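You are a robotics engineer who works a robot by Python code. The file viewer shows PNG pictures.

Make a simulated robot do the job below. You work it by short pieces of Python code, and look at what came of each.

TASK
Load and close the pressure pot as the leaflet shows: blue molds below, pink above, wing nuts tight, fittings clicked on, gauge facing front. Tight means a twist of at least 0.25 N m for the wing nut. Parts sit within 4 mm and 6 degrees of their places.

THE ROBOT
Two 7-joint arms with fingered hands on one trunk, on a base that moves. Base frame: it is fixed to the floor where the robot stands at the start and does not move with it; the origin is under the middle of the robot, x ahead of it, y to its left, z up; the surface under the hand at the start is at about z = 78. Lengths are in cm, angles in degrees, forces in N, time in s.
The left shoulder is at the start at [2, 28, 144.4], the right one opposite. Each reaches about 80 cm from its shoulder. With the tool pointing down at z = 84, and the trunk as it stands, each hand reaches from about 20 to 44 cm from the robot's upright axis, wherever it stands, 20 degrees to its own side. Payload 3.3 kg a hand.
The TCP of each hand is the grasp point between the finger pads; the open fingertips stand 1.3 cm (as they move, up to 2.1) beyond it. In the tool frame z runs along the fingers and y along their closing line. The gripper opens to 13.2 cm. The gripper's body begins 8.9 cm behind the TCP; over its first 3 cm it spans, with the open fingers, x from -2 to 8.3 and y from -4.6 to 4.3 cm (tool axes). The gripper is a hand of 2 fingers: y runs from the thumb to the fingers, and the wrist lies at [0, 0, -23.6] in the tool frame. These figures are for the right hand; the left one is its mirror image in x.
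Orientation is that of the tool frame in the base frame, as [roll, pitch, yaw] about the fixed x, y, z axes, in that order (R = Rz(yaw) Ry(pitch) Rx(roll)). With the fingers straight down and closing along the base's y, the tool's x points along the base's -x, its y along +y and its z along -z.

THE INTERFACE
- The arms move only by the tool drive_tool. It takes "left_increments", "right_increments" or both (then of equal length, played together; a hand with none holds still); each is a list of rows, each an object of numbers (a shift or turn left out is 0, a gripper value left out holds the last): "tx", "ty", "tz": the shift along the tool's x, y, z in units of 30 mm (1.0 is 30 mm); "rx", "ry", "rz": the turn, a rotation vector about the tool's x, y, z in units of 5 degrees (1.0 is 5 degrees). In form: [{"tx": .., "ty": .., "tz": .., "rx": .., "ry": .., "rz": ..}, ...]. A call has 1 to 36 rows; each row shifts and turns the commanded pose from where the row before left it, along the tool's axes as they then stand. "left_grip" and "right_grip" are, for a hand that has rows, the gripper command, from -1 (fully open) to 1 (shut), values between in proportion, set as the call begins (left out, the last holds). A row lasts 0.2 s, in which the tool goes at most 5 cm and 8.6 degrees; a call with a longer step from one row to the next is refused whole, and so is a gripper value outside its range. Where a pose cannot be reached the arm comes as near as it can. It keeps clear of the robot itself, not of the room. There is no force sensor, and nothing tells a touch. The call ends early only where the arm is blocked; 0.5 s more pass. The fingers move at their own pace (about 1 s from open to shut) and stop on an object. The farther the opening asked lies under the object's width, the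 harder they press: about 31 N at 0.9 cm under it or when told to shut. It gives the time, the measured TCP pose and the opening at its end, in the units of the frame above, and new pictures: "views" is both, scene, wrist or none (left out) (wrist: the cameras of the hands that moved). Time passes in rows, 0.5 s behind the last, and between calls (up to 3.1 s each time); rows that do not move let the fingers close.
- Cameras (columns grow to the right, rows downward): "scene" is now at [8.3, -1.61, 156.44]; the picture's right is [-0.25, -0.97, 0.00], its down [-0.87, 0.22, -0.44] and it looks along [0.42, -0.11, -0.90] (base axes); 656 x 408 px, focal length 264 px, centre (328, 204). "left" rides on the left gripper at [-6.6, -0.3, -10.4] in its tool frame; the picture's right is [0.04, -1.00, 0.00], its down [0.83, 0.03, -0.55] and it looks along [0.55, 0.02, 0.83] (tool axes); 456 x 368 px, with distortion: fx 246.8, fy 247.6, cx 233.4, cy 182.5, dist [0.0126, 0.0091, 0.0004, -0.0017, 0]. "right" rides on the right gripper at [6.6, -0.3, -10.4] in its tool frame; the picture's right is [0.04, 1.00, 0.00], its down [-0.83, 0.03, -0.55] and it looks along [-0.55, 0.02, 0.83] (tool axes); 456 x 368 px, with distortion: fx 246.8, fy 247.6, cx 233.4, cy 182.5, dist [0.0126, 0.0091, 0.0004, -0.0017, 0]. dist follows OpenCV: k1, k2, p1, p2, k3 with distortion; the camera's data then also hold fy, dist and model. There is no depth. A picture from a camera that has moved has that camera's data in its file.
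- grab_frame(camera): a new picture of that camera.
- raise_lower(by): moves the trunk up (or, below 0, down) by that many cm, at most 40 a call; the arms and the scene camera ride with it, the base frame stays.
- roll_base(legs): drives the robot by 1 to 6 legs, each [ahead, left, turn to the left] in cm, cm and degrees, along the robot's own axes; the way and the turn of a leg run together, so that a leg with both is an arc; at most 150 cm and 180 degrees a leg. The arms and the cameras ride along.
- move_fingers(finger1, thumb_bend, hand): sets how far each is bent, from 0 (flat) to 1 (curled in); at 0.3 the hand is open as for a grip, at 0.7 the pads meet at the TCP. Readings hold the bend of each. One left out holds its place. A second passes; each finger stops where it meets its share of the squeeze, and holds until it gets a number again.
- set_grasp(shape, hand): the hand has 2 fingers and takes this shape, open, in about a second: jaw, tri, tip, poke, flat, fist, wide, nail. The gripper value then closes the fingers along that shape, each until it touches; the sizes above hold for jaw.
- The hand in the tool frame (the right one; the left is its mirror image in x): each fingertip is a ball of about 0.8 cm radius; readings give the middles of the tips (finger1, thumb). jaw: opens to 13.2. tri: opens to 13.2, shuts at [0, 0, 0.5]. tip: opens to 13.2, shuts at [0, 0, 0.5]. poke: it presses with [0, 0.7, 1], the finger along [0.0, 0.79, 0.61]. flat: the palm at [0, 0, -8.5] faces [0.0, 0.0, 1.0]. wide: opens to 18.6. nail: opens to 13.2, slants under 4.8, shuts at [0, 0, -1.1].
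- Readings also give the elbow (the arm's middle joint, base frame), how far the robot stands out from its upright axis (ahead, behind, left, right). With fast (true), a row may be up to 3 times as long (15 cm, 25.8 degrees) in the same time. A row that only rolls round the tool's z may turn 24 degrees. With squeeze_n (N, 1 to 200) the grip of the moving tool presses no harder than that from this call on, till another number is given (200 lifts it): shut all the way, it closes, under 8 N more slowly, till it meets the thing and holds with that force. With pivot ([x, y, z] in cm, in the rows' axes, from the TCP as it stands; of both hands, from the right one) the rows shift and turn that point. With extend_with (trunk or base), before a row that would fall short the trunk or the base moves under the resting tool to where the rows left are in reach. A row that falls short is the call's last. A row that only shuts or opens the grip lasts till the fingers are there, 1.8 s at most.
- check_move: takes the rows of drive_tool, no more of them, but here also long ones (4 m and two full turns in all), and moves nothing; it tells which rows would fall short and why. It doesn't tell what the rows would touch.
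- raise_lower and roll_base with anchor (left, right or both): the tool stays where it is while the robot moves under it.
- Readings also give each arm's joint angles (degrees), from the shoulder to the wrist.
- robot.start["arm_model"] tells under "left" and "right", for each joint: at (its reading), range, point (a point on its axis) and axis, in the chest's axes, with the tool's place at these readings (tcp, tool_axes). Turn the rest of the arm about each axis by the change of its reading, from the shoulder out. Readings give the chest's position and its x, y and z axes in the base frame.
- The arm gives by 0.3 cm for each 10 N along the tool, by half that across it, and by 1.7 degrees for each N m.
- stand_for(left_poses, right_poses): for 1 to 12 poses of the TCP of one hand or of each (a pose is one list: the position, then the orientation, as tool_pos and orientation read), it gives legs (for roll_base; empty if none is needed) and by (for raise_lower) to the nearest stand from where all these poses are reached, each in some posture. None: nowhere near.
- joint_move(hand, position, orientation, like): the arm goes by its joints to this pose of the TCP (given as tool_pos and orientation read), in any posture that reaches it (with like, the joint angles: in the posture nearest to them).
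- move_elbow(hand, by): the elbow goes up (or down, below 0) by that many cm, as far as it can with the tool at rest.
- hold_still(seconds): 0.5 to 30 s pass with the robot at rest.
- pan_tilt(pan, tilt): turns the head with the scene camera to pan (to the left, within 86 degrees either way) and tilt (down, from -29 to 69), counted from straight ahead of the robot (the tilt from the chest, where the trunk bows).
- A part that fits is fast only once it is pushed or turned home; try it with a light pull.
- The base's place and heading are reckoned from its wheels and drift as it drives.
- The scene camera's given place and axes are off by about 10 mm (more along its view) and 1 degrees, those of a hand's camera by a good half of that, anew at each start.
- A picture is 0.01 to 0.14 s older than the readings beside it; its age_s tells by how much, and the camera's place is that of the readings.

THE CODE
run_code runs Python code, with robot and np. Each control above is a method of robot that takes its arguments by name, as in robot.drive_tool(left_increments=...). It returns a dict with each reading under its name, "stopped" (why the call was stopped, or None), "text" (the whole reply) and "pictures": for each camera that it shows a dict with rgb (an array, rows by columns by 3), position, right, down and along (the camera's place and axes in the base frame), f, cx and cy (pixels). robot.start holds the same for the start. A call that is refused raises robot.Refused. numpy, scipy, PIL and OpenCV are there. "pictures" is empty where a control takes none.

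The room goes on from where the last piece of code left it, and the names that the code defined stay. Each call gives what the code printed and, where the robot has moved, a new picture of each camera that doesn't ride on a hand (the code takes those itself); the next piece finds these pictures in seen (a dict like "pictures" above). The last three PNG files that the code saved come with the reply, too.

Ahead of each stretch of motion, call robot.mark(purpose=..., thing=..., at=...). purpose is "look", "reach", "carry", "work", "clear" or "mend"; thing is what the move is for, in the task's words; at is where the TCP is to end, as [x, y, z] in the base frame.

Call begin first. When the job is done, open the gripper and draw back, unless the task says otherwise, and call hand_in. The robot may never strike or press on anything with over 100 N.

Request:
begin()

```text
The code runs in /workdir/runs/start0.
time_s: 0.0
left_tool_pos: [34.54, 21.93, 111.89]
left_orientation: [-180.0, 0.0, -180.0]
left_finger_gap: 13.2
left_shape: jaw
left_bend: [0.3, 0.3]
left_fingertips: [[-0.02, 7.36, 0.47], [0.02, -7.48, 0.52]]
left_joint angles: [105.7, 28.1, -117.2, 114.5, -66.5, 4.5, -95.9]
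left_elbow: [28.51, 39.47, 150.34]
right_tool_pos: [39.9, -9.23, 112.74]
right_orientation: [-179.9, 0.0, -180.0]
right_finger_gap: 13.21
right_shape: jaw
right_bend: [0.3, 0.3]
right_fingertips: [[0.01, 7.39, 0.44], [0.0, -7.4, 0.51]]
right_joint angles: [99.0, 3.8, -107.3, 83.8, -74.3, 10.5, 80.0]
right_elbow: [30.76, -27.38, 148.24]
trunk travel left (down, up): [-72.5, 3.6]
robot x, y, heading: [-0.01, 0.26, -0.1]
stands out: [43.9, 28.0, 46.4, 34.1]
chest position: [0.54, 0.19, 144.35]
chest axes: [[1.0, 0.0, -0.0043], [0.0, 1.0, -0.0007], [0.0043, 0.0007, 1.0]]
head pan, tilt: [-14.5, 63.9]
at 0 s; pictures: scene
```

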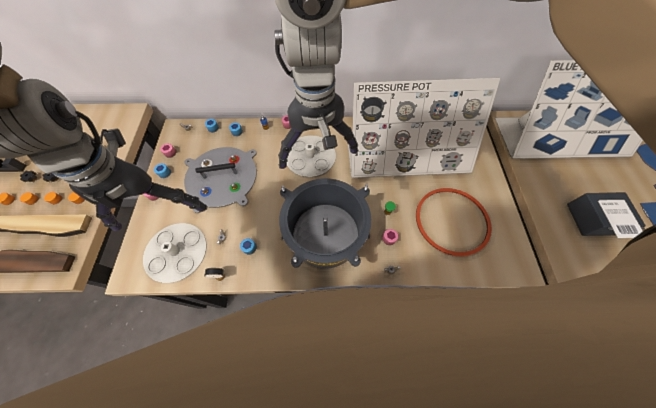

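```python
import numpy as np, cv2, os
from PIL import Image
print(os.getcwd())
print(robot.start.keys())
s=robot.start
print(s['pictures'].keys())
def save(p,name,scale=1,crop=None):
    im=p['rgb'] if isinstance(p,dict) else p
    im=np.asarray(im).astype(np.uint8)
    if crop: 
        x0,y0,x1,y1=crop; im=im[y0:y1,x0:x1]
    if scale!=1: im=cv2.resize(im,None,fx=scale,fy=scale,interpolation=cv2.INTER_CUBIC)
    Image.fromarray(im).save(name)
sc=s['pictures']['scene']
print({k:v for k,v in sc.items() if k!='rgb'})
L=robot.grab_frame(camera='left'); R=robot.grab_frame(camera='right')
print(L.keys()); print(L['text'])
print({k:v for k,v in L['pictures']['left'].items() if k!='rgb'})
print({k:v for k,v in R['pictures']['right'].items() if k!='rgb'})
save(sc,'sc.png',3,(90,60,560,310))
save(L['pictures']['left'],'l.png',2.5)
save(R['pictures']['right'],'r.png',2.5)
print(s['arm_model'])
```

```text
/workdir/runs/start0
dict_keys(['stopped', 'text', 'time_s', 'left_tool_pos', 'left_orientation', 'left_finger_gap', 'left_shape', 'left_bend', 'left_fingertips', 'left_joint angles', 'left_elbow', 'right_tool_pos', 'right_orientation', 'right_finger_gap', 'right_shape', 'right_bend', 'right_fingertips', 'right_joint angles', 'right_elbow', 'trunk travel left (down, up)', 'robot x, y, heading', 'stands out', 'chest position', 'chest axes', 'head pan, tilt', 'pictures', 'arm_model'])
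dict_keys(['scene', 'right', 'left'])
{'position': array([  8.3 ,  -1.61, 156.44]), 'right': array([-0.2502, -0.9682,  0.0017]), 'down': array([-0.8716,  0.2245, -0.4359]), 'along': array([ 0.4216, -0.1106, -0.9   ]), 'f': 263.9, 'cx': 328.0, 'cy': 204.0, 'age_s': 0.019}
dict_keys(['stopped', 'text', 'taken', 'pictures'])
taken
{'position': array([ 41.42,  21.58, 122.37]), 'right': array([-4.040e-02, -9.992e-01, -3.000e-04]), 'down': array([-0.8319,  0.0335,  0.5539]), 'along': array([-0.5535,  0.0225, -0.8326]), 'f': 246.8, 'cx': 233.4, 'cy': 182.5, 'fy': 247.6, 'dist': array([ 0.0126,  0.0091,  0.0004, -0.0017,  0.    ]), 'model': 'radial', 'age_s': 0.037}
{'position': array([ 33.28,  -9.51, 122.94]), 'right': array([-4.050e-02,  9.992e-01, -5.000e-04]), 'down': array([0.8322, 0.034 , 0.5534]), 'along': array([ 0.5529,  0.0219, -0.8329]), 'f': 246.8, 'cx': 233.4, 'cy': 182.5, 'fy': 247.6, 'dist': array([ 0.0126,  0.0091,  0.0004, -0.0017,  0.    ]), 'model': 'radial', 'age_s': 0.018}
{'left': {'at': [105.7, 28.05, -117.21, 114.49, -66.54, 4.51, -95.87], 'range': [[-66.0, 170.0], [-23.0, 147.0], [-147.0, 147.0], [2.0, 144.0], [-84.0, 84.0], [-115.0, 115.0], [-172.0, 172.0]], 'point': [[1.41, 21.31, 0.11], [1.41, 27.92, 0.12], [8.82, 32.02, 2.24], [27.61, 39.39, 6.26], [32.96, 21.68, -1.35], [33.56, 21.74, -8.4], [33.6, 21.75, -13.9]], 'axis': [[0.0, -1.0, -0.0007], [-0.2745, -0.0007, 0.9616], [-0.8486, -0.4701, -0.2426], [0.0373, 0.4042, -0.9139], [-0.991, -0.1026, -0.0859], [-0.103, 0.9947, 0.0001], [-0.0072, -0.0009, 1.0]], 'slides': [False, False, False, False, False, False, False], 'tcp': [33.73, 21.76, -32.04], 'tool_axes': [[-1.0, -0.0007, -0.0072], [-0.0007, 1.0, 0.0009], [0.0072, 0.0009, -1.0]]}, 'right': {'at': [99.03, 3.85, -107.31, 83.78, -74.32, 10.55, 80.05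], 'range': [[-66.0, 170.0], [-23.0, 147.0], [-147.0, 147.0], [2.0, 144.0], [-84.0, 84.0], [-115.0, 115.0], [-172.0, 172.0]], 'point': [[1.41, -21.52, 0.08], [1.41, -28.13, 0.08], [10.01, -28.71, 1.48], [30.4, -27.39, 3.95], [37.43, -9.26, -0.73], [38.76, -9.48, -7.67], [38.8, -9.47, -13.17]], 'axis': [[0.0, -1.0, -0.0007], [0.161, 0.0007, -0.9869], [0.9847, -0.0672, 0.1606], [-0.1341, 0.2962, 0.9457], [0.9669, -0.1701, 0.1903], [0.1729, 0.9849, 0.0019], [0.0076, 0.0006, -1.0]], 'slides': [False, False, False, False, False, False, False], 'tcp': [38.94, -9.46, -31.31], 'tool_axes': [[-1.0, 0.0, -0.0076], [0.0, 1.0, 0.0006], [0.0076, 0.0006, -1.0]]}}
at 0 s; pictures: sc.png, l.png, r.png
```

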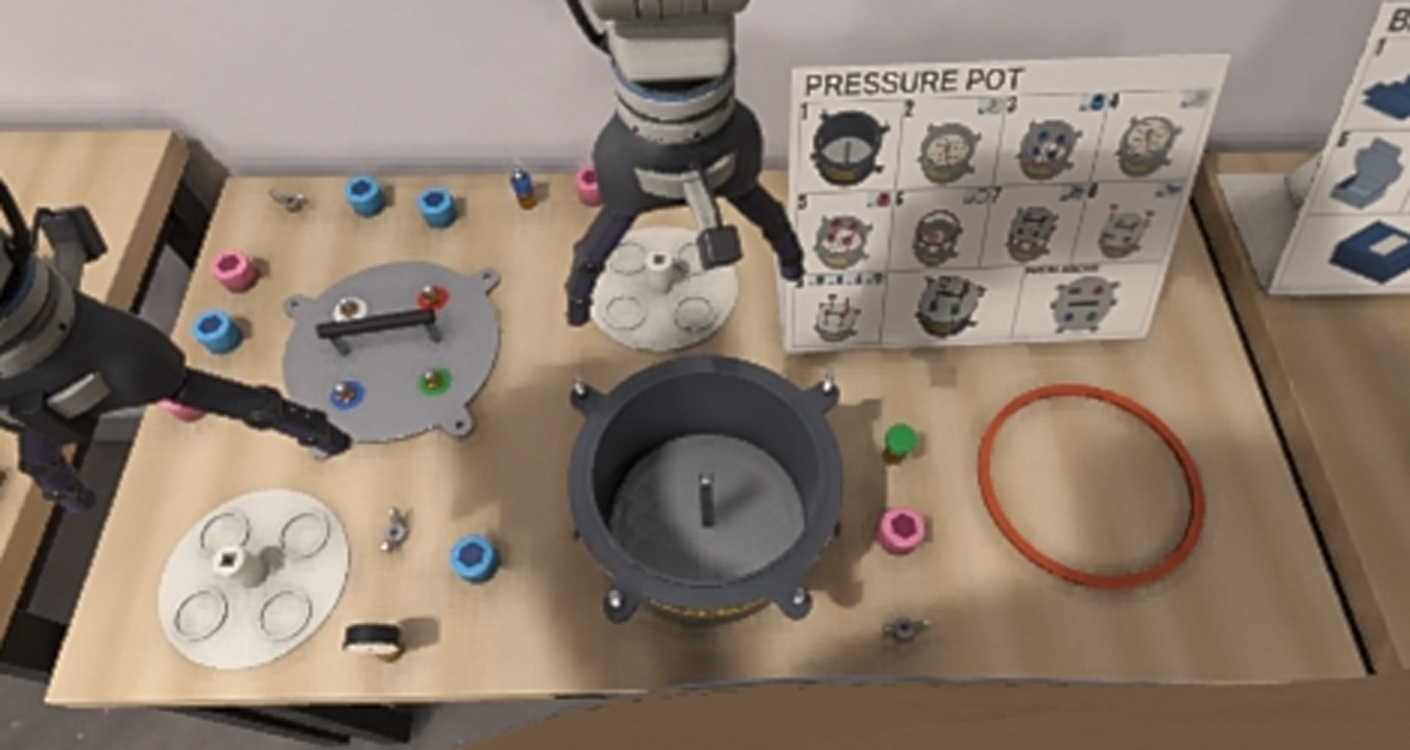

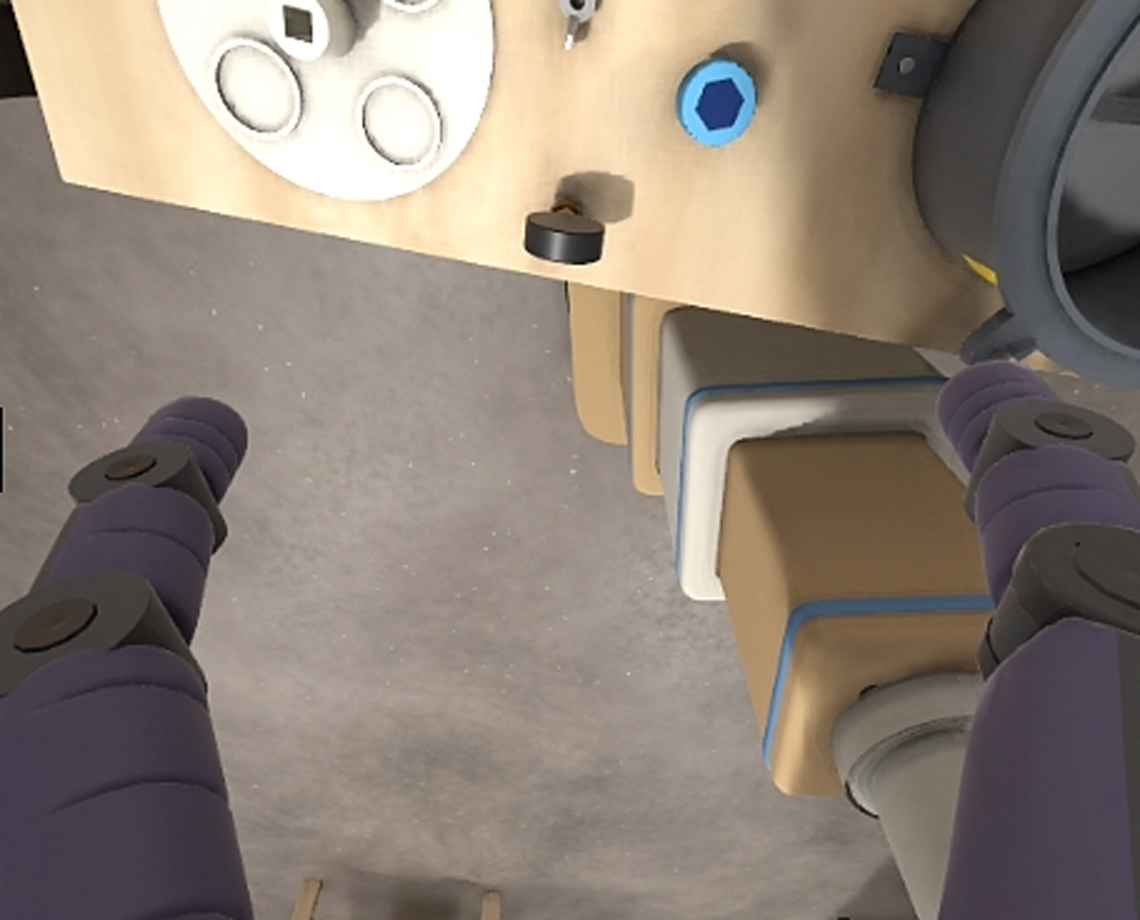

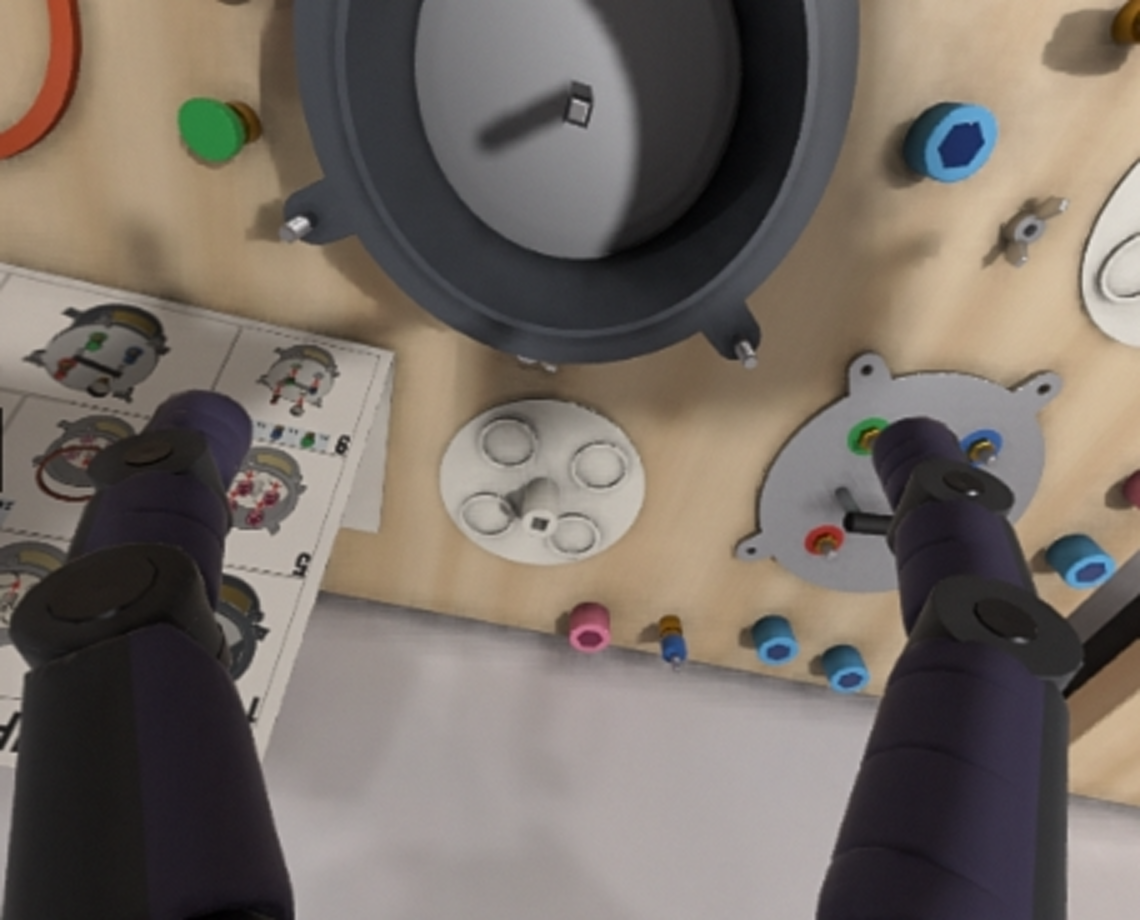

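```python
save(sc,'a.png',8,(345,70,510,185))
save(np.ascontiguousarray(R['pictures']['right']['rgb'][::-1,::-1]),'b.png',6,(280,50,456,280))
save(sc,'c.png',7,(130,105,330,295))
```

```text
at 0 s; pictures: a.png, b.png, c.png
```

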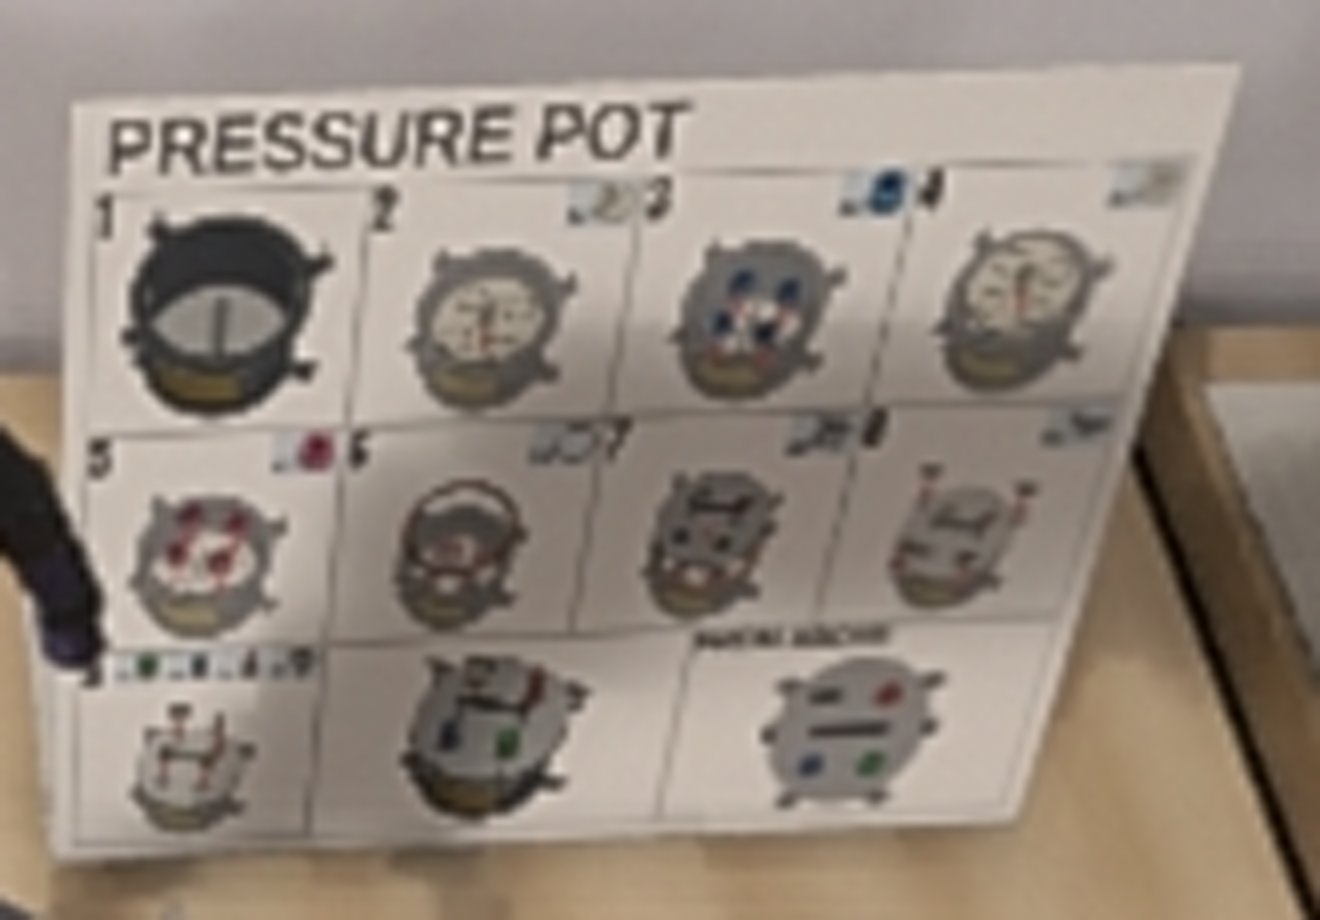

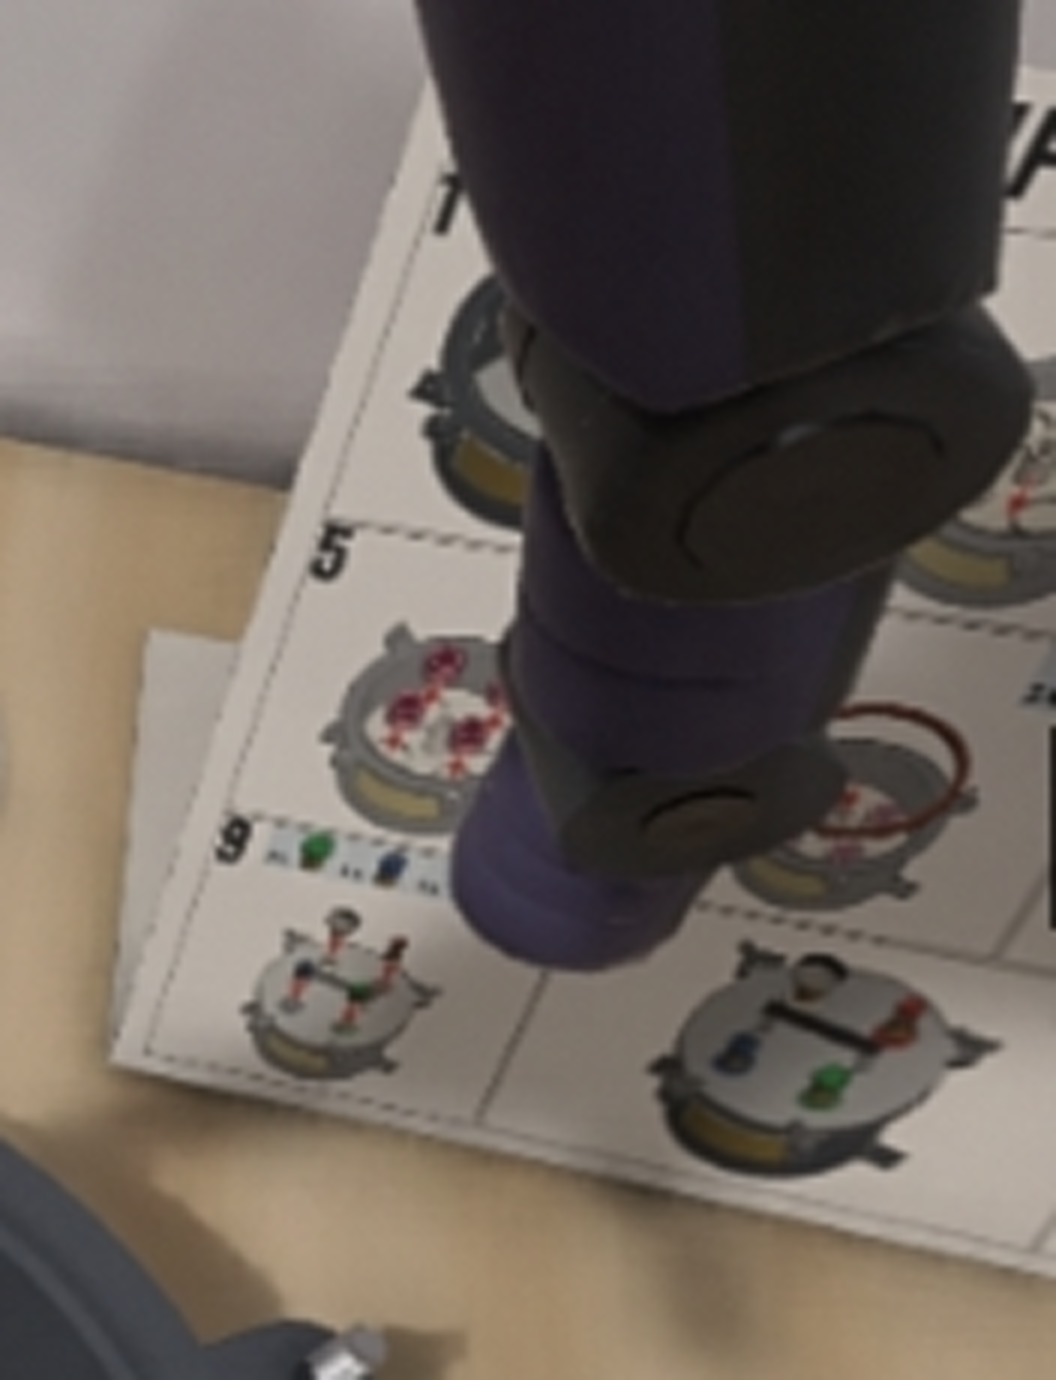

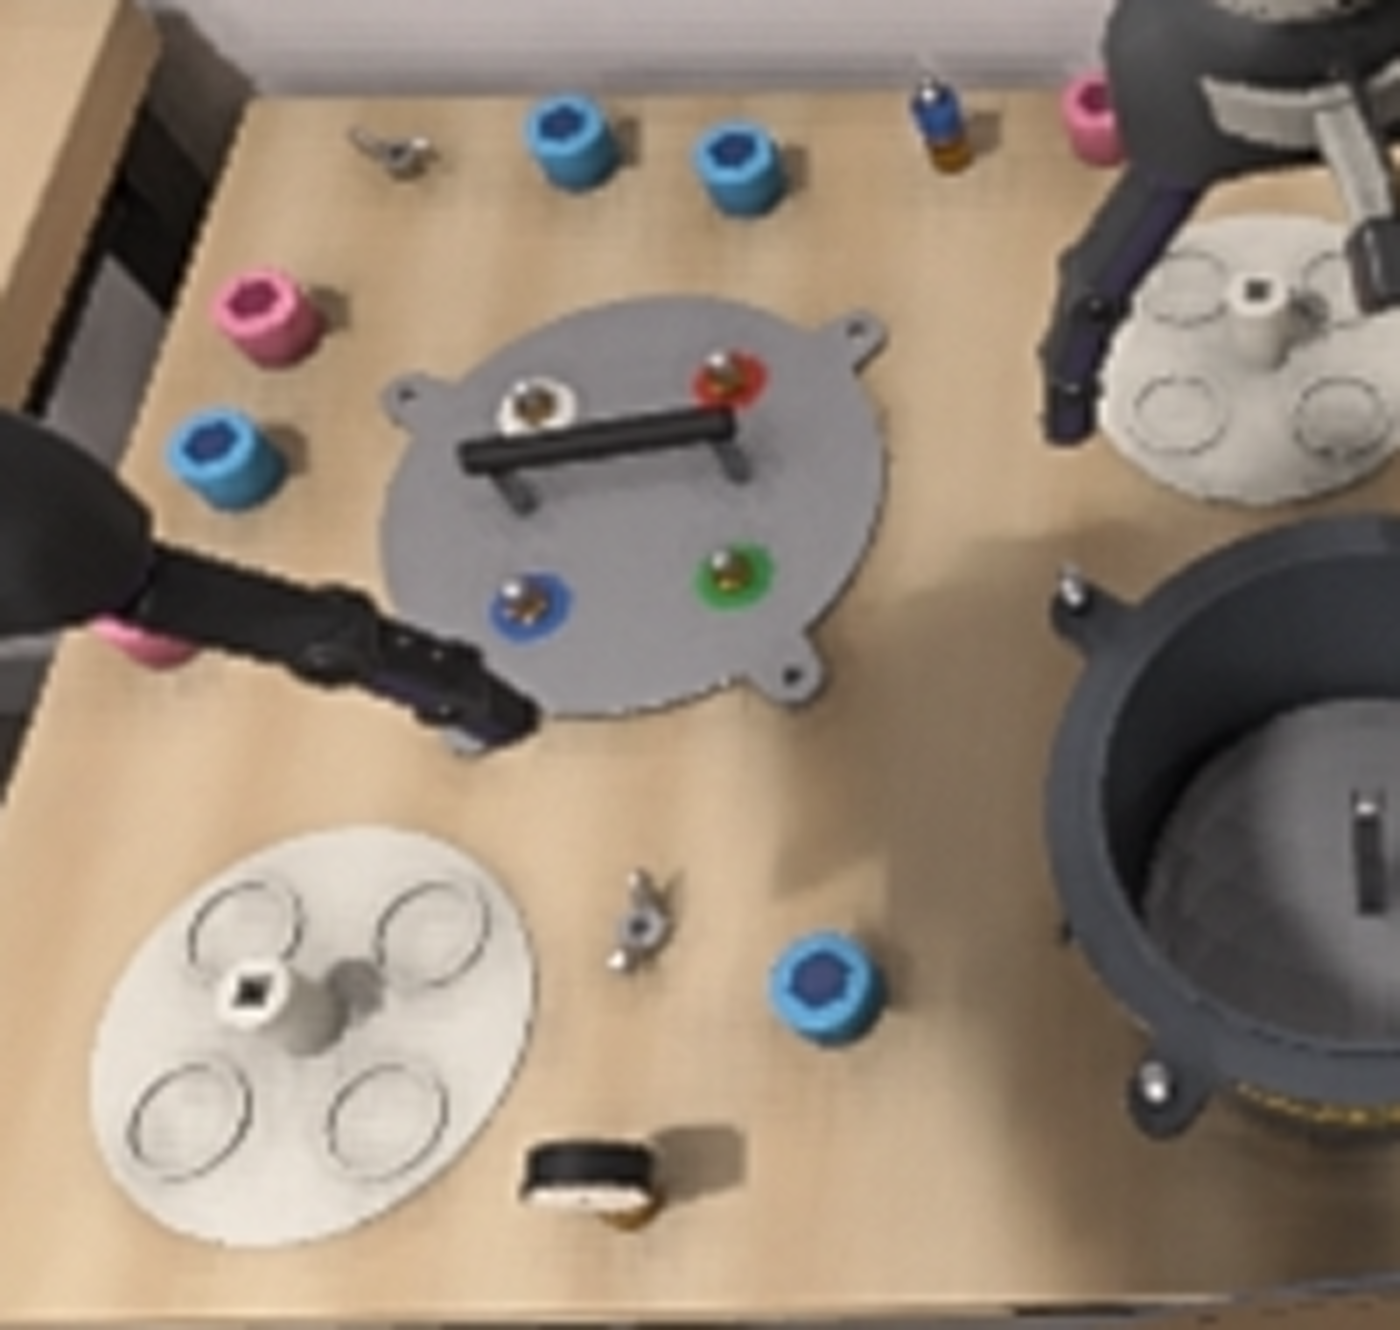

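```python
lib = r'''
import numpy as np, cv2
from PIL import Image
from scipy.spatial.transform import Rotation as Rot
from scipy.optimize import least_squares
np.set_printoptions(precision=2,suppress=True,linewidth=160)
def save(p,name,scale=1,crop=None):
    im=p['rgb'] if isinstance(p,dict) else p
    im=np.asarray(im).astype(np.uint8)
    if crop: 
        x0,y0,x1,y1=[int(c) for c in crop]; im=im[max(y0,0):y1,max(x0,0):x1]
    if scale!=1: im=cv2.resize(np.ascontiguousarray(im),None,fx=scale,fy=scale,interpolation=cv2.INTER_CUBIC)
    Image.fromarray(im).save(name)
def camR(p):
    M=np.array([p['right'],p['down'],p['along']],float)
    U,_,Vt=np.linalg.svd(M); return U@Vt
def proj(p,X):
    X=np.asarray(X,float); sh=X.shape[:-1]; X=X.reshape(-1,3)
    c=(X-p['position'])@camR(p).T
    x=c[:,0]/c[:,2]; y=c[:,1]/c[:,2]
    if 'dist' in p and p['dist'] is not None:
        k1,k2,p1,p2,k3=p['dist']; r2=x*x+y*y; d=1+k1*r2+k2*r2*r2+k3*r2**3
        x,y=x*d+2*p1*x*y+p2*(r2+2*x*x), y*d+p1*(r2+2*y*y)+2*p2*x*y
    u=np.stack([p['f']*x+p['cx'],p.get('fy',p['f'])*y+p['cy']],1)
    u[c[:,2]<=0.1]=-1e4
    return u.reshape(sh+(2,))
def ray(p,uv):
    uv=np.asarray(uv,float); sh=uv.shape[:-1]; uv=uv.reshape(-1,2)
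    x0=(uv[:,0]-p['cx'])/p['f']; y0=(uv[:,1]-p['cy'])/p.get('fy',p['f']); x=x0.copy(); y=y0.copy()
    if 'dist' in p and p['dist'] is not None:
        k1,k2,p1,p2,k3=p['dist']
        for i in range(10):
            r2=x*x+y*y; d=1+k1*r2+k2*r2*r2+k3*r2**3
            x,y=(x0-2*p1*x*y-p2*(r2+2*x*x))/d,(y0-p1*(r2+2*y*y)-2*p2*x*y)/d
    d=np.stack([x,y,np.ones_like(x)],1)@camR(p); d/=np.linalg.norm(d,axis=1)[:,None]
    return d.reshape(sh+(3,))
def onz(p,uv,z):
    d=ray(p,uv); t=(z-p['position'][2])/d[...,2]
    return p['position']+d*t[...,None]
def tri(obs):
    A=np.zeros((3,3)); b=np.zeros(3)
    for p,uv in obs:
        d=ray(p,uv); M=np.eye(3)-np.outer(d,d); A+=M; b+=M@p['position']
    X=np.linalg.solve(A,b)
    return X,[np.round(proj(p,X)-uv,1) for p,uv in obs]
def ortho(p,z,x0,x1,y0,y1,ppc=10,grid=5):
    # picture up = +x, picture left = +y
    xs=x1-(np.arange(int((x1-x0)*ppc))+.5)/ppc; ys=y1-(np.arange(int((y1-y0)*ppc))+.5)/ppc
    X,Y=np.meshgrid(xs,ys,indexing='ij')
    uv=proj(p,np.stack([X,Y,np.full_like(X,z)],-1)).astype(np.float32)
    im=cv2.remap(np.asarray(p['rgb']).astype(np.uint8),uv[...,0],uv[...,1],cv2.INTER_CUBIC)
    if grid:
        ov=im.copy()
        for x in np.arange(np.ceil(x0/grid)*grid,x1,grid):
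            r=int((x1-x)*ppc); cv2.line(ov,(0,r),(im.shape[1],r),(0,255,255),1)
        for y in np.arange(np.ceil(y0/grid)*grid,y1,grid):
            c=int((y1-y)*ppc); cv2.line(ov,(c,0),(c,im.shape[0]),(0,255,255),1)
        im=cv2.addWeighted(ov,.3,im,.7,0)
        for x in np.arange(np.ceil(x0/grid)*grid,x1,grid):
            cv2.putText(im,'%g'%round(x,2),(2,int((x1-x)*ppc)-2),0,.45,(255,0,0),1)
        for y in np.arange(np.ceil(y0/grid)*grid,y1,grid):
            cv2.putText(im,'%g'%round(y,2),(int((y1-y)*ppc)+2,12),0,.45,(255,0,0),1)
    return im
def zoom(p,crop,s=8,step=10):
    x0,y0,x1,y1=[int(c) for c in crop]; x0=max(x0,0); y0=max(y0,0)
    im=np.ascontiguousarray(np.asarray(p['rgb']).astype(np.uint8)[y0:y1,x0:x1])
    im=cv2.resize(im,None,fx=s,fy=s,interpolation=cv2.INTER_CUBIC)
    for x in range(-(-x0//step)*step,x1,step):
        c=int((x-x0+.5)*s); cv2.line(im,(c,0),(c,8),(255,0,0),1); cv2.putText(im,str(x),(c-12,20),0,.4,(255,0,0),1)
    for y in range(-(-y0//step)*step,y1,step):
        r=int((y-y0+.5)*s); cv2.line(im,(0,r),(8,r),(255,0,0),1); cv2.putText(im,str(y),(10,r+4),0,.4,(255,0,0),1)
    return im
def Rm(o): return Rot.from_euler('xyz',o,degrees=True).as_matrix()
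def eul(R): return Rot.from_matrix(R).as_euler('xyz',degrees=True)
'''
open('lib.py','w').write(lib); exec(lib)
l0=L['pictures']['left']; r0=R['pictures']['right']; s0=sc
save(ortho(s0,78,10,80,-70,55,11),'a.png')
save(ortho(r0,78,10,80,-70,55,11),'b.png')
save(ortho(l0,78,10,80,-70,55,11),'c.png')
```

```text
at 0 s; pictures: a.png, b.png, c.png
```

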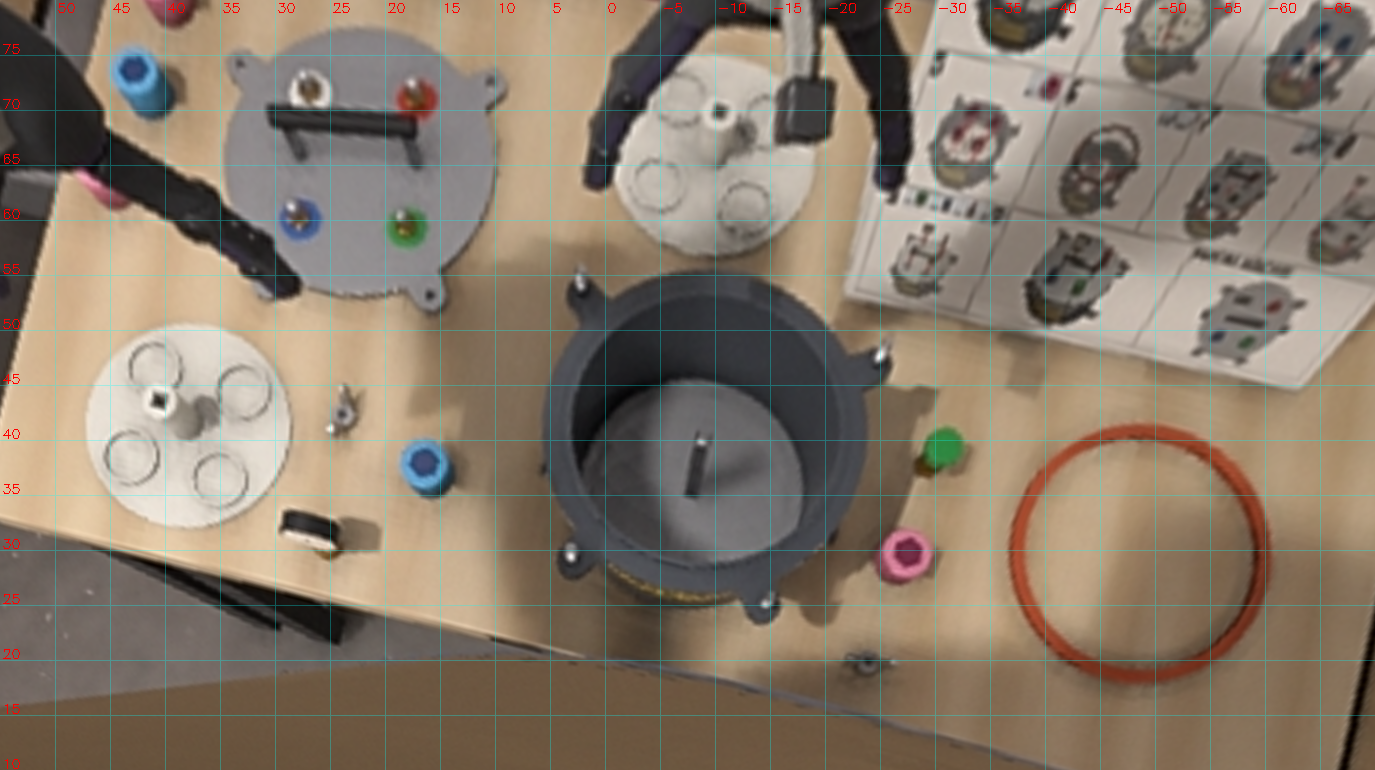

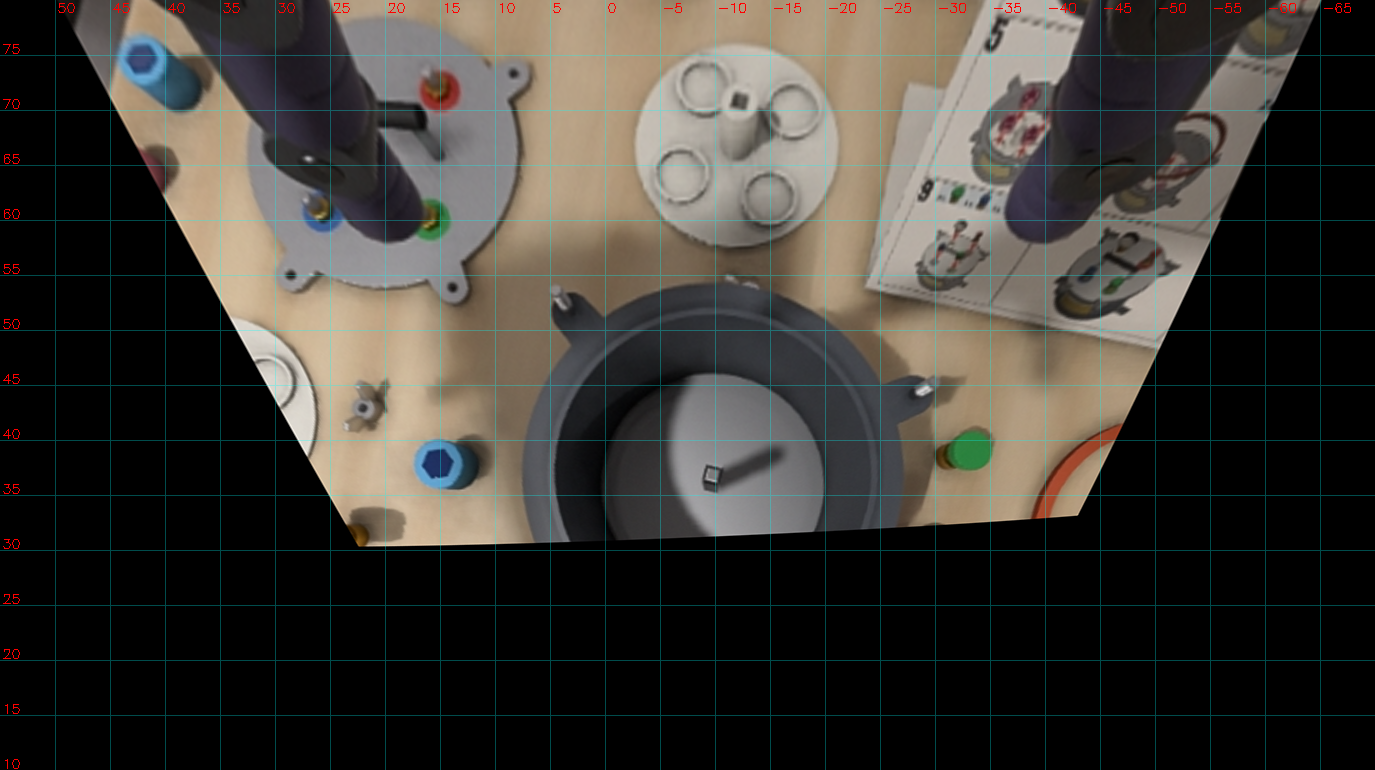

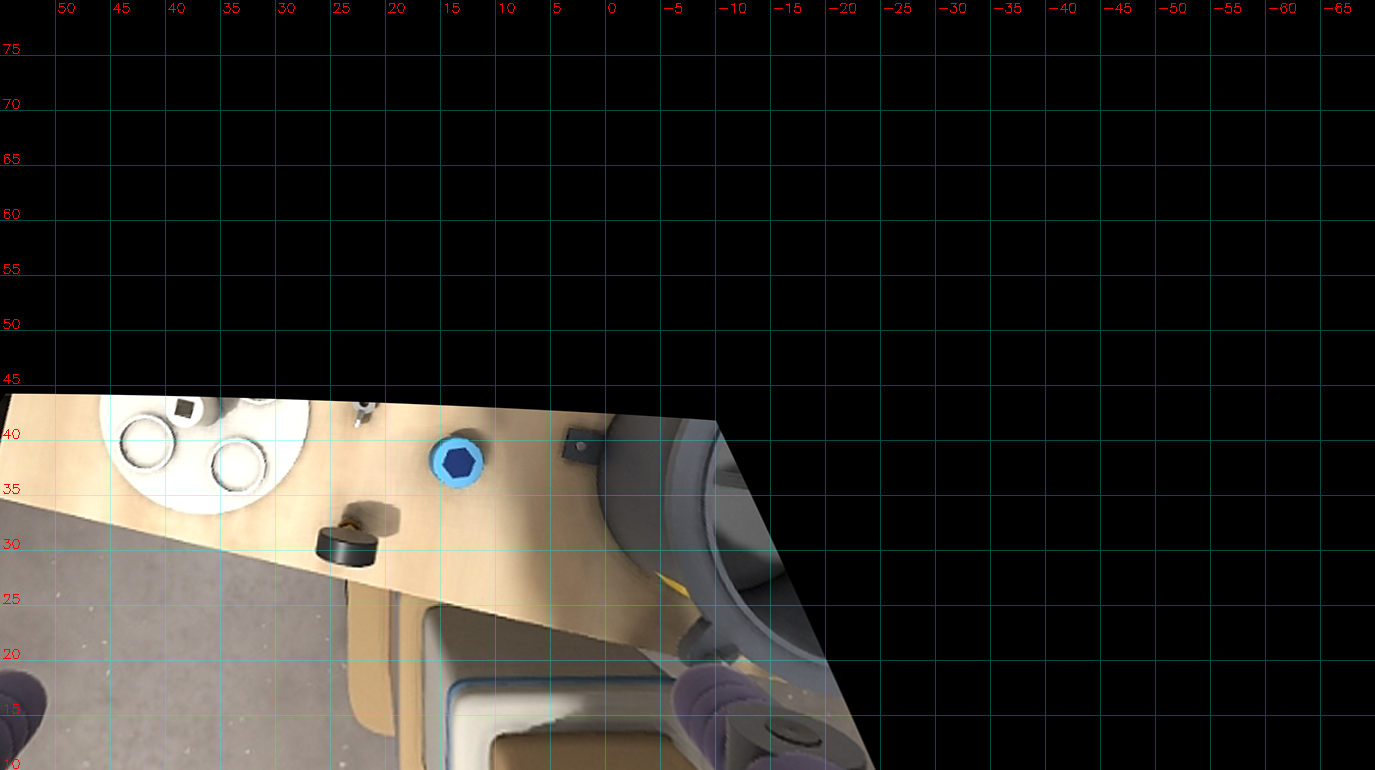

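```python
save(ortho(s0,78,50,100,-40,55,14),'a.png')
save(ortho(r0,78,50,100,-40,55,14),'b.png')
for hand,P in [('left',[66,-12,84]),('left',[42,37,84]),('left',[36,-10,84]),('right',[36,-10,84]),('left',[86,27,81]),('left',[78,38,81]),('right',[80,-8,81]),('right',[30,-50,79])]:
    kw={hand+'_poses':[P+[180,0,180]]}
    try:
        r=robot.stand_for(**kw); print(hand,P,r['text'])
    except Exception as e: print(hand,P,e)
```

```text
left [66, -12, 84] legs: [[0.0, -7.5, 0.0], [0.0, 0.0, -60.0]]
by: -30.0
left [42, 37, 84] legs: []
by: -20.0
left [36, -10, 84] legs: [[0.0, -15.0, 0.0]]
by: -20.0
right [36, -10, 84] legs: []
by: -20.0
left [86, 27, 81] legs: [[7.5, 15.0, 0.0], [0.0, 0.0, -60.0]]
by: -40.0
left [78, 38, 81] legs: [[7.5, 15.0, 0.0], [0.0, 0.0, -60.0]]
by: -40.0
right [80, -8, 81] legs: [[7.5, 7.5, 0.0], [0.0, 0.0, 60.0]]
by: -30.0
right [30, -50, 79] legs: []
by: -20.0
at 0 s; pictures: scene, a.png, b.png
```

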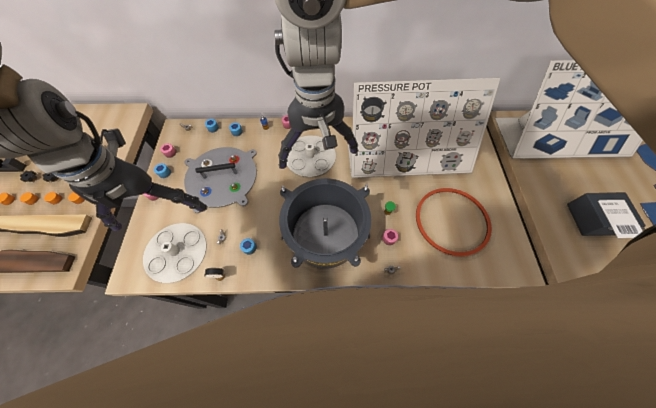

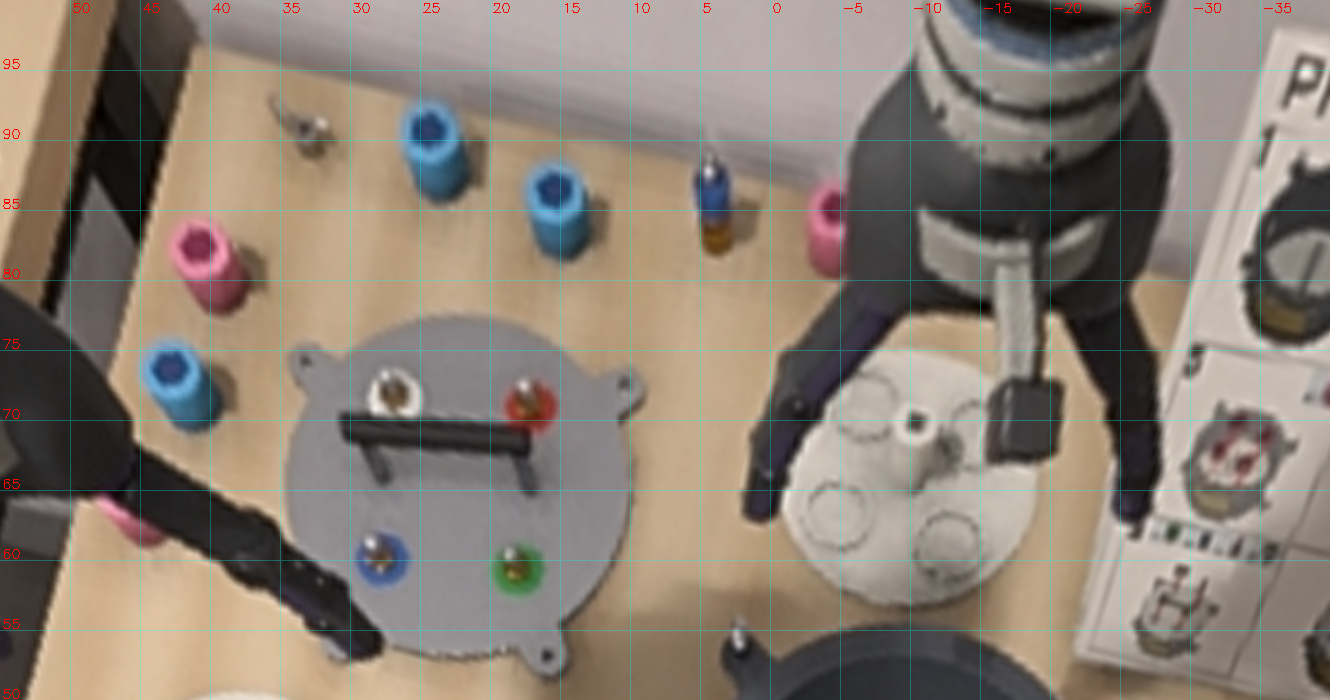

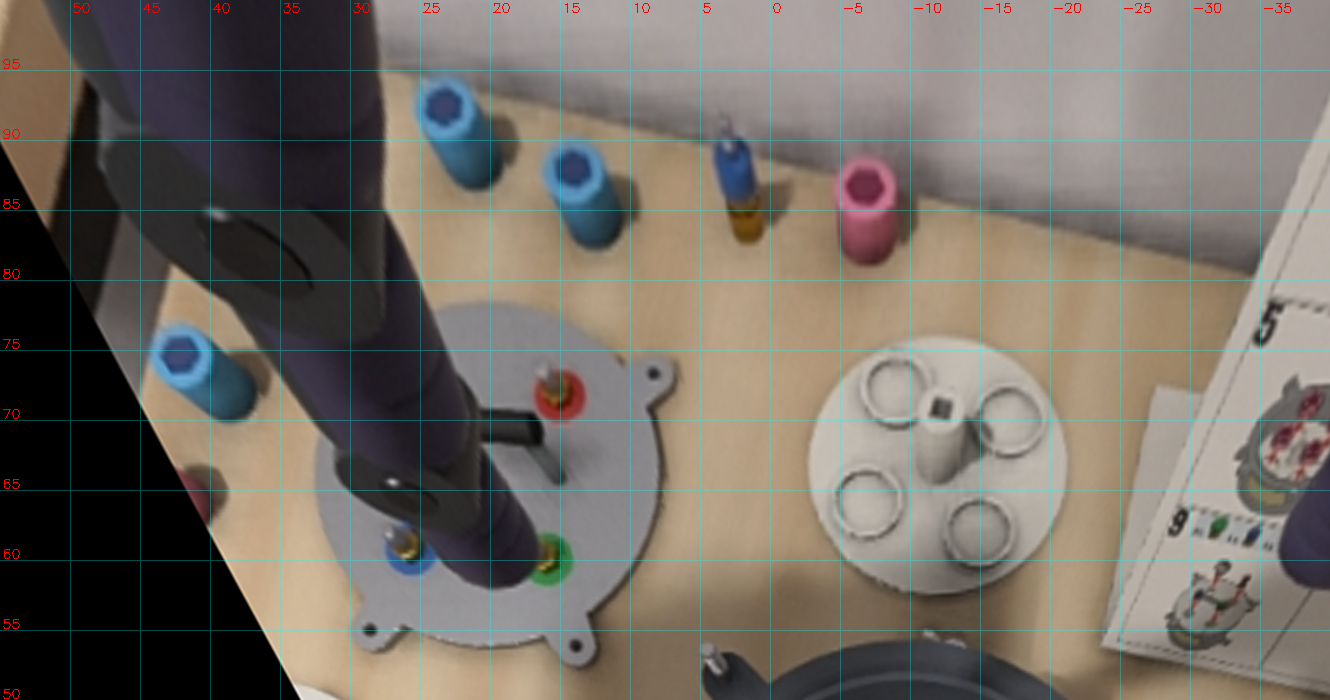

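```python
st=robot.start
def rowto(st,hand,P,Rt):
    p=np.array(st[hand+'_tool_pos']); R0=Rm(st[hand+'_orientation'])
    t=R0.T@(np.array(P)-p)/3; r=Rot.from_matrix(R0.T@Rt).as_rotvec(degrees=True)/5
    return dict(tx=t[0],ty=t[1],tz=t[2],rx=r[0],ry=r[1],rz=r[2])
Rd=Rm([180,0,180])
for x in [45,50,55,60,65,70,75,80,85]:
    r=robot.check_move(left_increments=[rowto(st,'left',[x,28,82],Rd)])
    print(x,r['text'].replace('\n',' | '))
print(r)
```

```text
45 left hand would fall short: row 1 (row 1: joint 3 at its end (1 is at the shoulder); short by 2.9 cm and 0.0 degrees; the last pose is in reach with the trunk moved by -10.0 cm; with extend_with the robot looks for a place from which the rows are in reach) | left fingertips at the last pose, as now bent (base frame): [[45.0, 35.3, 81.6], [45.0, 20.4, 81.6]]
50 left hand would fall short: row 1 (row 1: joint 3 at its end (1 is at the shoulder); short by 7.3 cm and 0.0 degrees; the last pose is in reach with the trunk moved by -20.0 cm; with extend_with the robot looks for a place from which the rows are in reach) | left fingertips at the last pose, as now bent (base frame): [[50.0, 35.3, 81.6], [50.0, 20.4, 81.6]]
55 left hand would fall short: row 1 (row 1: joint 3 at its end (1 is at the shoulder); short by 11.6 cm and 0.0 degrees; the last pose is in reach with the trunk moved by -20.0 cm; with extend_with the robot looks for a place from which the rows are in reach) | left fingertips at the last pose, as now bent (base frame): [[55.0, 35.3, 81.6], [55.0, 20.4, 81.6]]
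60 left hand would fall short: row 1 (row 1: joint 3 at its end (1 is at the shoulder); short by 16.0 cm and 0.0 degrees; the last pose is in reach with the trunk moved by -40.0 cm; with extend_with the robot looks for a place from which the rows are in reach) | left fingertips at the last pose, as now bent (base frame): [[60.0, 35.3, 81.6], [60.0, 20.4, 81.6]]
65 left hand would fall short: row 1 (row 1: joint 3 at its end (1 is at the shoulder); short by 20.4 cm and 0.0 degrees; no clear posture reaches the last pose from here; it does with the base 20.0 cm ahead and 0.0 to the left and the trunk moved by -15.0; with extend_with the robot looks for a place from which the rows are in reach) | left fingertips at the last pose, as now bent (base frame): [[65.0, 35.3, 81.6], [65.0, 20.4, 81.6]]
70 left hand would fall short: row 1 (row 1: joint 3 at its end (1 is at the shoulder); short by 24.7 cm and 0.0 degrees; no clear posture reaches the last pose from here; it does with the base 20.0 cm ahead and 0.0 to the left and the trunk moved by -30.0; with extend_with the robot looks for a place from which the rows are in reach) | left fingertips at the last pose, as now bent (base frame): [[70.0, 35.3, 81.6], [70.0, 20.4, 81.6]]
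75 left hand would fall short: row 1 (row 1: joint 3 at its end (1 is at the shoulder); short by 29.0 cm and 0.0 degrees; no clear posture reaches the last pose from here; it does with the base 30.0 cm ahead and 0.0 to the left and the trunk moved by -15.0; with extend_with the robot looks for a place from which the rows are in reach) | left fingertips at the last pose, as now bent (base frame): [[75.0, 35.3, 81.6], [75.0, 20.4, 81.6]]
80 left hand would fall short: row 1 (row 1: joint 3 at its end (1 is at the shoulder); short by 33.6 cm and 0.0 degrees; no clear posture reaches the last pose from here; it does with the base 30.0 cm ahead and 0.0 to the left and the trunk moved by -30.0; with extend_with the robot looks for a place from which the rows are in reach) | left fingertips at the last pose, as now bent (base frame): [[80.0, 35.3, 81.6], [80.0, 20.4, 81.6]]
85 left hand would fall short: row 1 (row 1: joint 3 at its end (1 is at the shoulder); short by 38.1 cm and 0.0 degrees; no clear posture reaches the last pose from here; it does with the base 45.0 cm ahead and 0.0 to the left and the trunk moved by -15.0; with extend_with the robot looks for a place from which the rows are in reach) | left fingertips at the last pose, as now bent (base frame): [[85.0, 35.4, 81.6], [85.0, 20.5, 81.6]]
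{'stopped': None, 'text': 'left hand would fall short: row 1 (row 1: joint 3 at its end (1 is at the shoulder); short by 38.1 cm and 0.0 degrees; no clear posture reaches the last pose from here; it does with the base 45.0 cm ahead and 0.0 to the left and the trunk moved by -15.0; with extend_with the robot looks for a place from which the rows are in reach)\nleft fingertips at the last pose, as now bent (base frame): [[85.0, 35.4, 81.6], [85.0, 20.5, 81.6]]', 'left hand would fall short': 'row 1 (row 1: joint 3 at its end (1 is at the shoulder); short by 38.1 cm and 0.0 degrees; no clear posture reaches the last pose from here; it does with the base 45.0 cm ahead and 0.0 to the left and the trunk moved by -15.0; with extend_with the robot looks for a place from which the rows are in reach)', 'left fingertips at the last pose, as now bent (base frame)': [[85.0, 35.4, 81.6], [85.0, 20.5, 81.6]], 'pictures': {}}
at 0 s; pictures: scene
```

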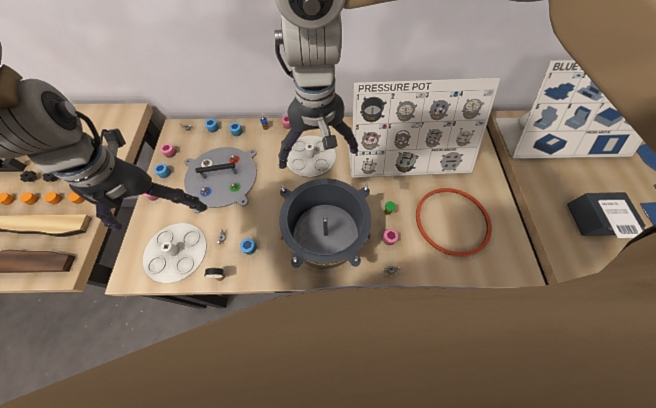

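```python
lib2=r'''
AM=robot.start['arm_model']
def fk(hand,q,full=False):
    m=AM[hand]; R=np.eye(3); t=np.zeros(3); pts=[]
    for i in range(7):
        a=np.array(m['axis'][i]); a=a/np.linalg.norm(a); p=np.array(m['point'][i])
        pts.append(R@p+t)
        Ri=Rot.from_rotvec(a*np.radians(q[i]-m['at'][i])).as_matrix()
        t=t+R@(p-Ri@p); R=R@Ri
    P=R@np.array(m['tcp'])+t; A=R@np.array(m['tool_axes']).T
    return (P,A,pts) if full else (P,A)
def Rz(a): return Rot.from_euler('z',a,degrees=True).as_matrix()
def ik(hand,P,A,q0,margin=3,w=0.002):
    lo=np.array(AM[hand]['range'])[:,0]+margin; hi=np.array(AM[hand]['range'])[:,1]-margin
    q0=np.clip(np.array(q0,float),lo+.01,hi-.01)
    def f(q):
        p,a=fk(hand,q); return np.r_[p-P,Rot.from_matrix(a@A.T).as_rotvec()*30,w*(q-q0)]
    r=least_squares(f,q0,bounds=(lo,hi),max_nfev=60)
    return r.x,np.linalg.norm(r.fun[:3]),np.degrees(np.linalg.norm(r.fun[3:6])/30)
'''
open('lib2.py','w').write(lib2); exec(lib2)
for h in ['left','right']:
    P,A,pts=fk(h,[0,0,0,0,0,0,0],True); print(h,P,'\n',A,'\n',np.array(pts))
    m=AM[h]
    # axes at zero
    R=np.eye(3)
    for i in range(7):
        a=np.array(m['axis'][i]); print(i+1,R@a); R=R@Rot.from_rotvec(a*np.radians(0-m['at'][i])).as_matrix()
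save(zoom(l0,(220,90,420,340),5),'a.png')
save(zoom(r0,(100,0,360,160),5),'b.png')
save(zoom(s0,(270,170,410,285),9),'c.png')
```

```text
left [  1.73  27.97 -79.52] 
 [[ 0.  1.  0.]
 [ 1. -0.  0.]
 [ 0.  0. -1.]] 
 [[  1.41  21.31   0.11]
 [  1.42  27.92   0.11]
 [  1.45  27.92  -8.62]
 [  4.36  27.93 -28.99]
 [  1.61  27.95 -48.8 ]
 [  1.64  27.96 -55.88]
 [  1.66  27.95 -61.38]]
1 [ 0. -1. -0.]
2 [ 1. -0.  0.]
3 [-0. -0.  1.]
4 [-0. -1. -0.]
5 [ 1. -0.  0.]
6 [-0. -1. -0.]
7 [-0. -0.  1.]
right [  1.74 -28.07 -79.55] 
 [[-0.  1.  0.]
 [ 1.  0.  0.]
 [ 0.  0. -1.]] 
 [[  1.41 -21.52   0.08]
 [  1.41 -28.13   0.07]
 [  1.45 -28.12  -8.66]
 [  4.36 -28.1  -29.03]
 [  1.61 -28.08 -48.84]
 [  1.64 -28.08 -55.91]
 [  1.67 -28.08 -61.41]]
1 [ 0. -1. -0.]
2 [-1.  0. -0.]
3 [ 0.  0. -1.]
4 [ 0. -1. -0.]
5 [-1.  0. -0.]
6 [-0. -1. -0.]
7 [ 0.  0. -1.]
at 0 s; pictures: a.png, b.png, c.png
```

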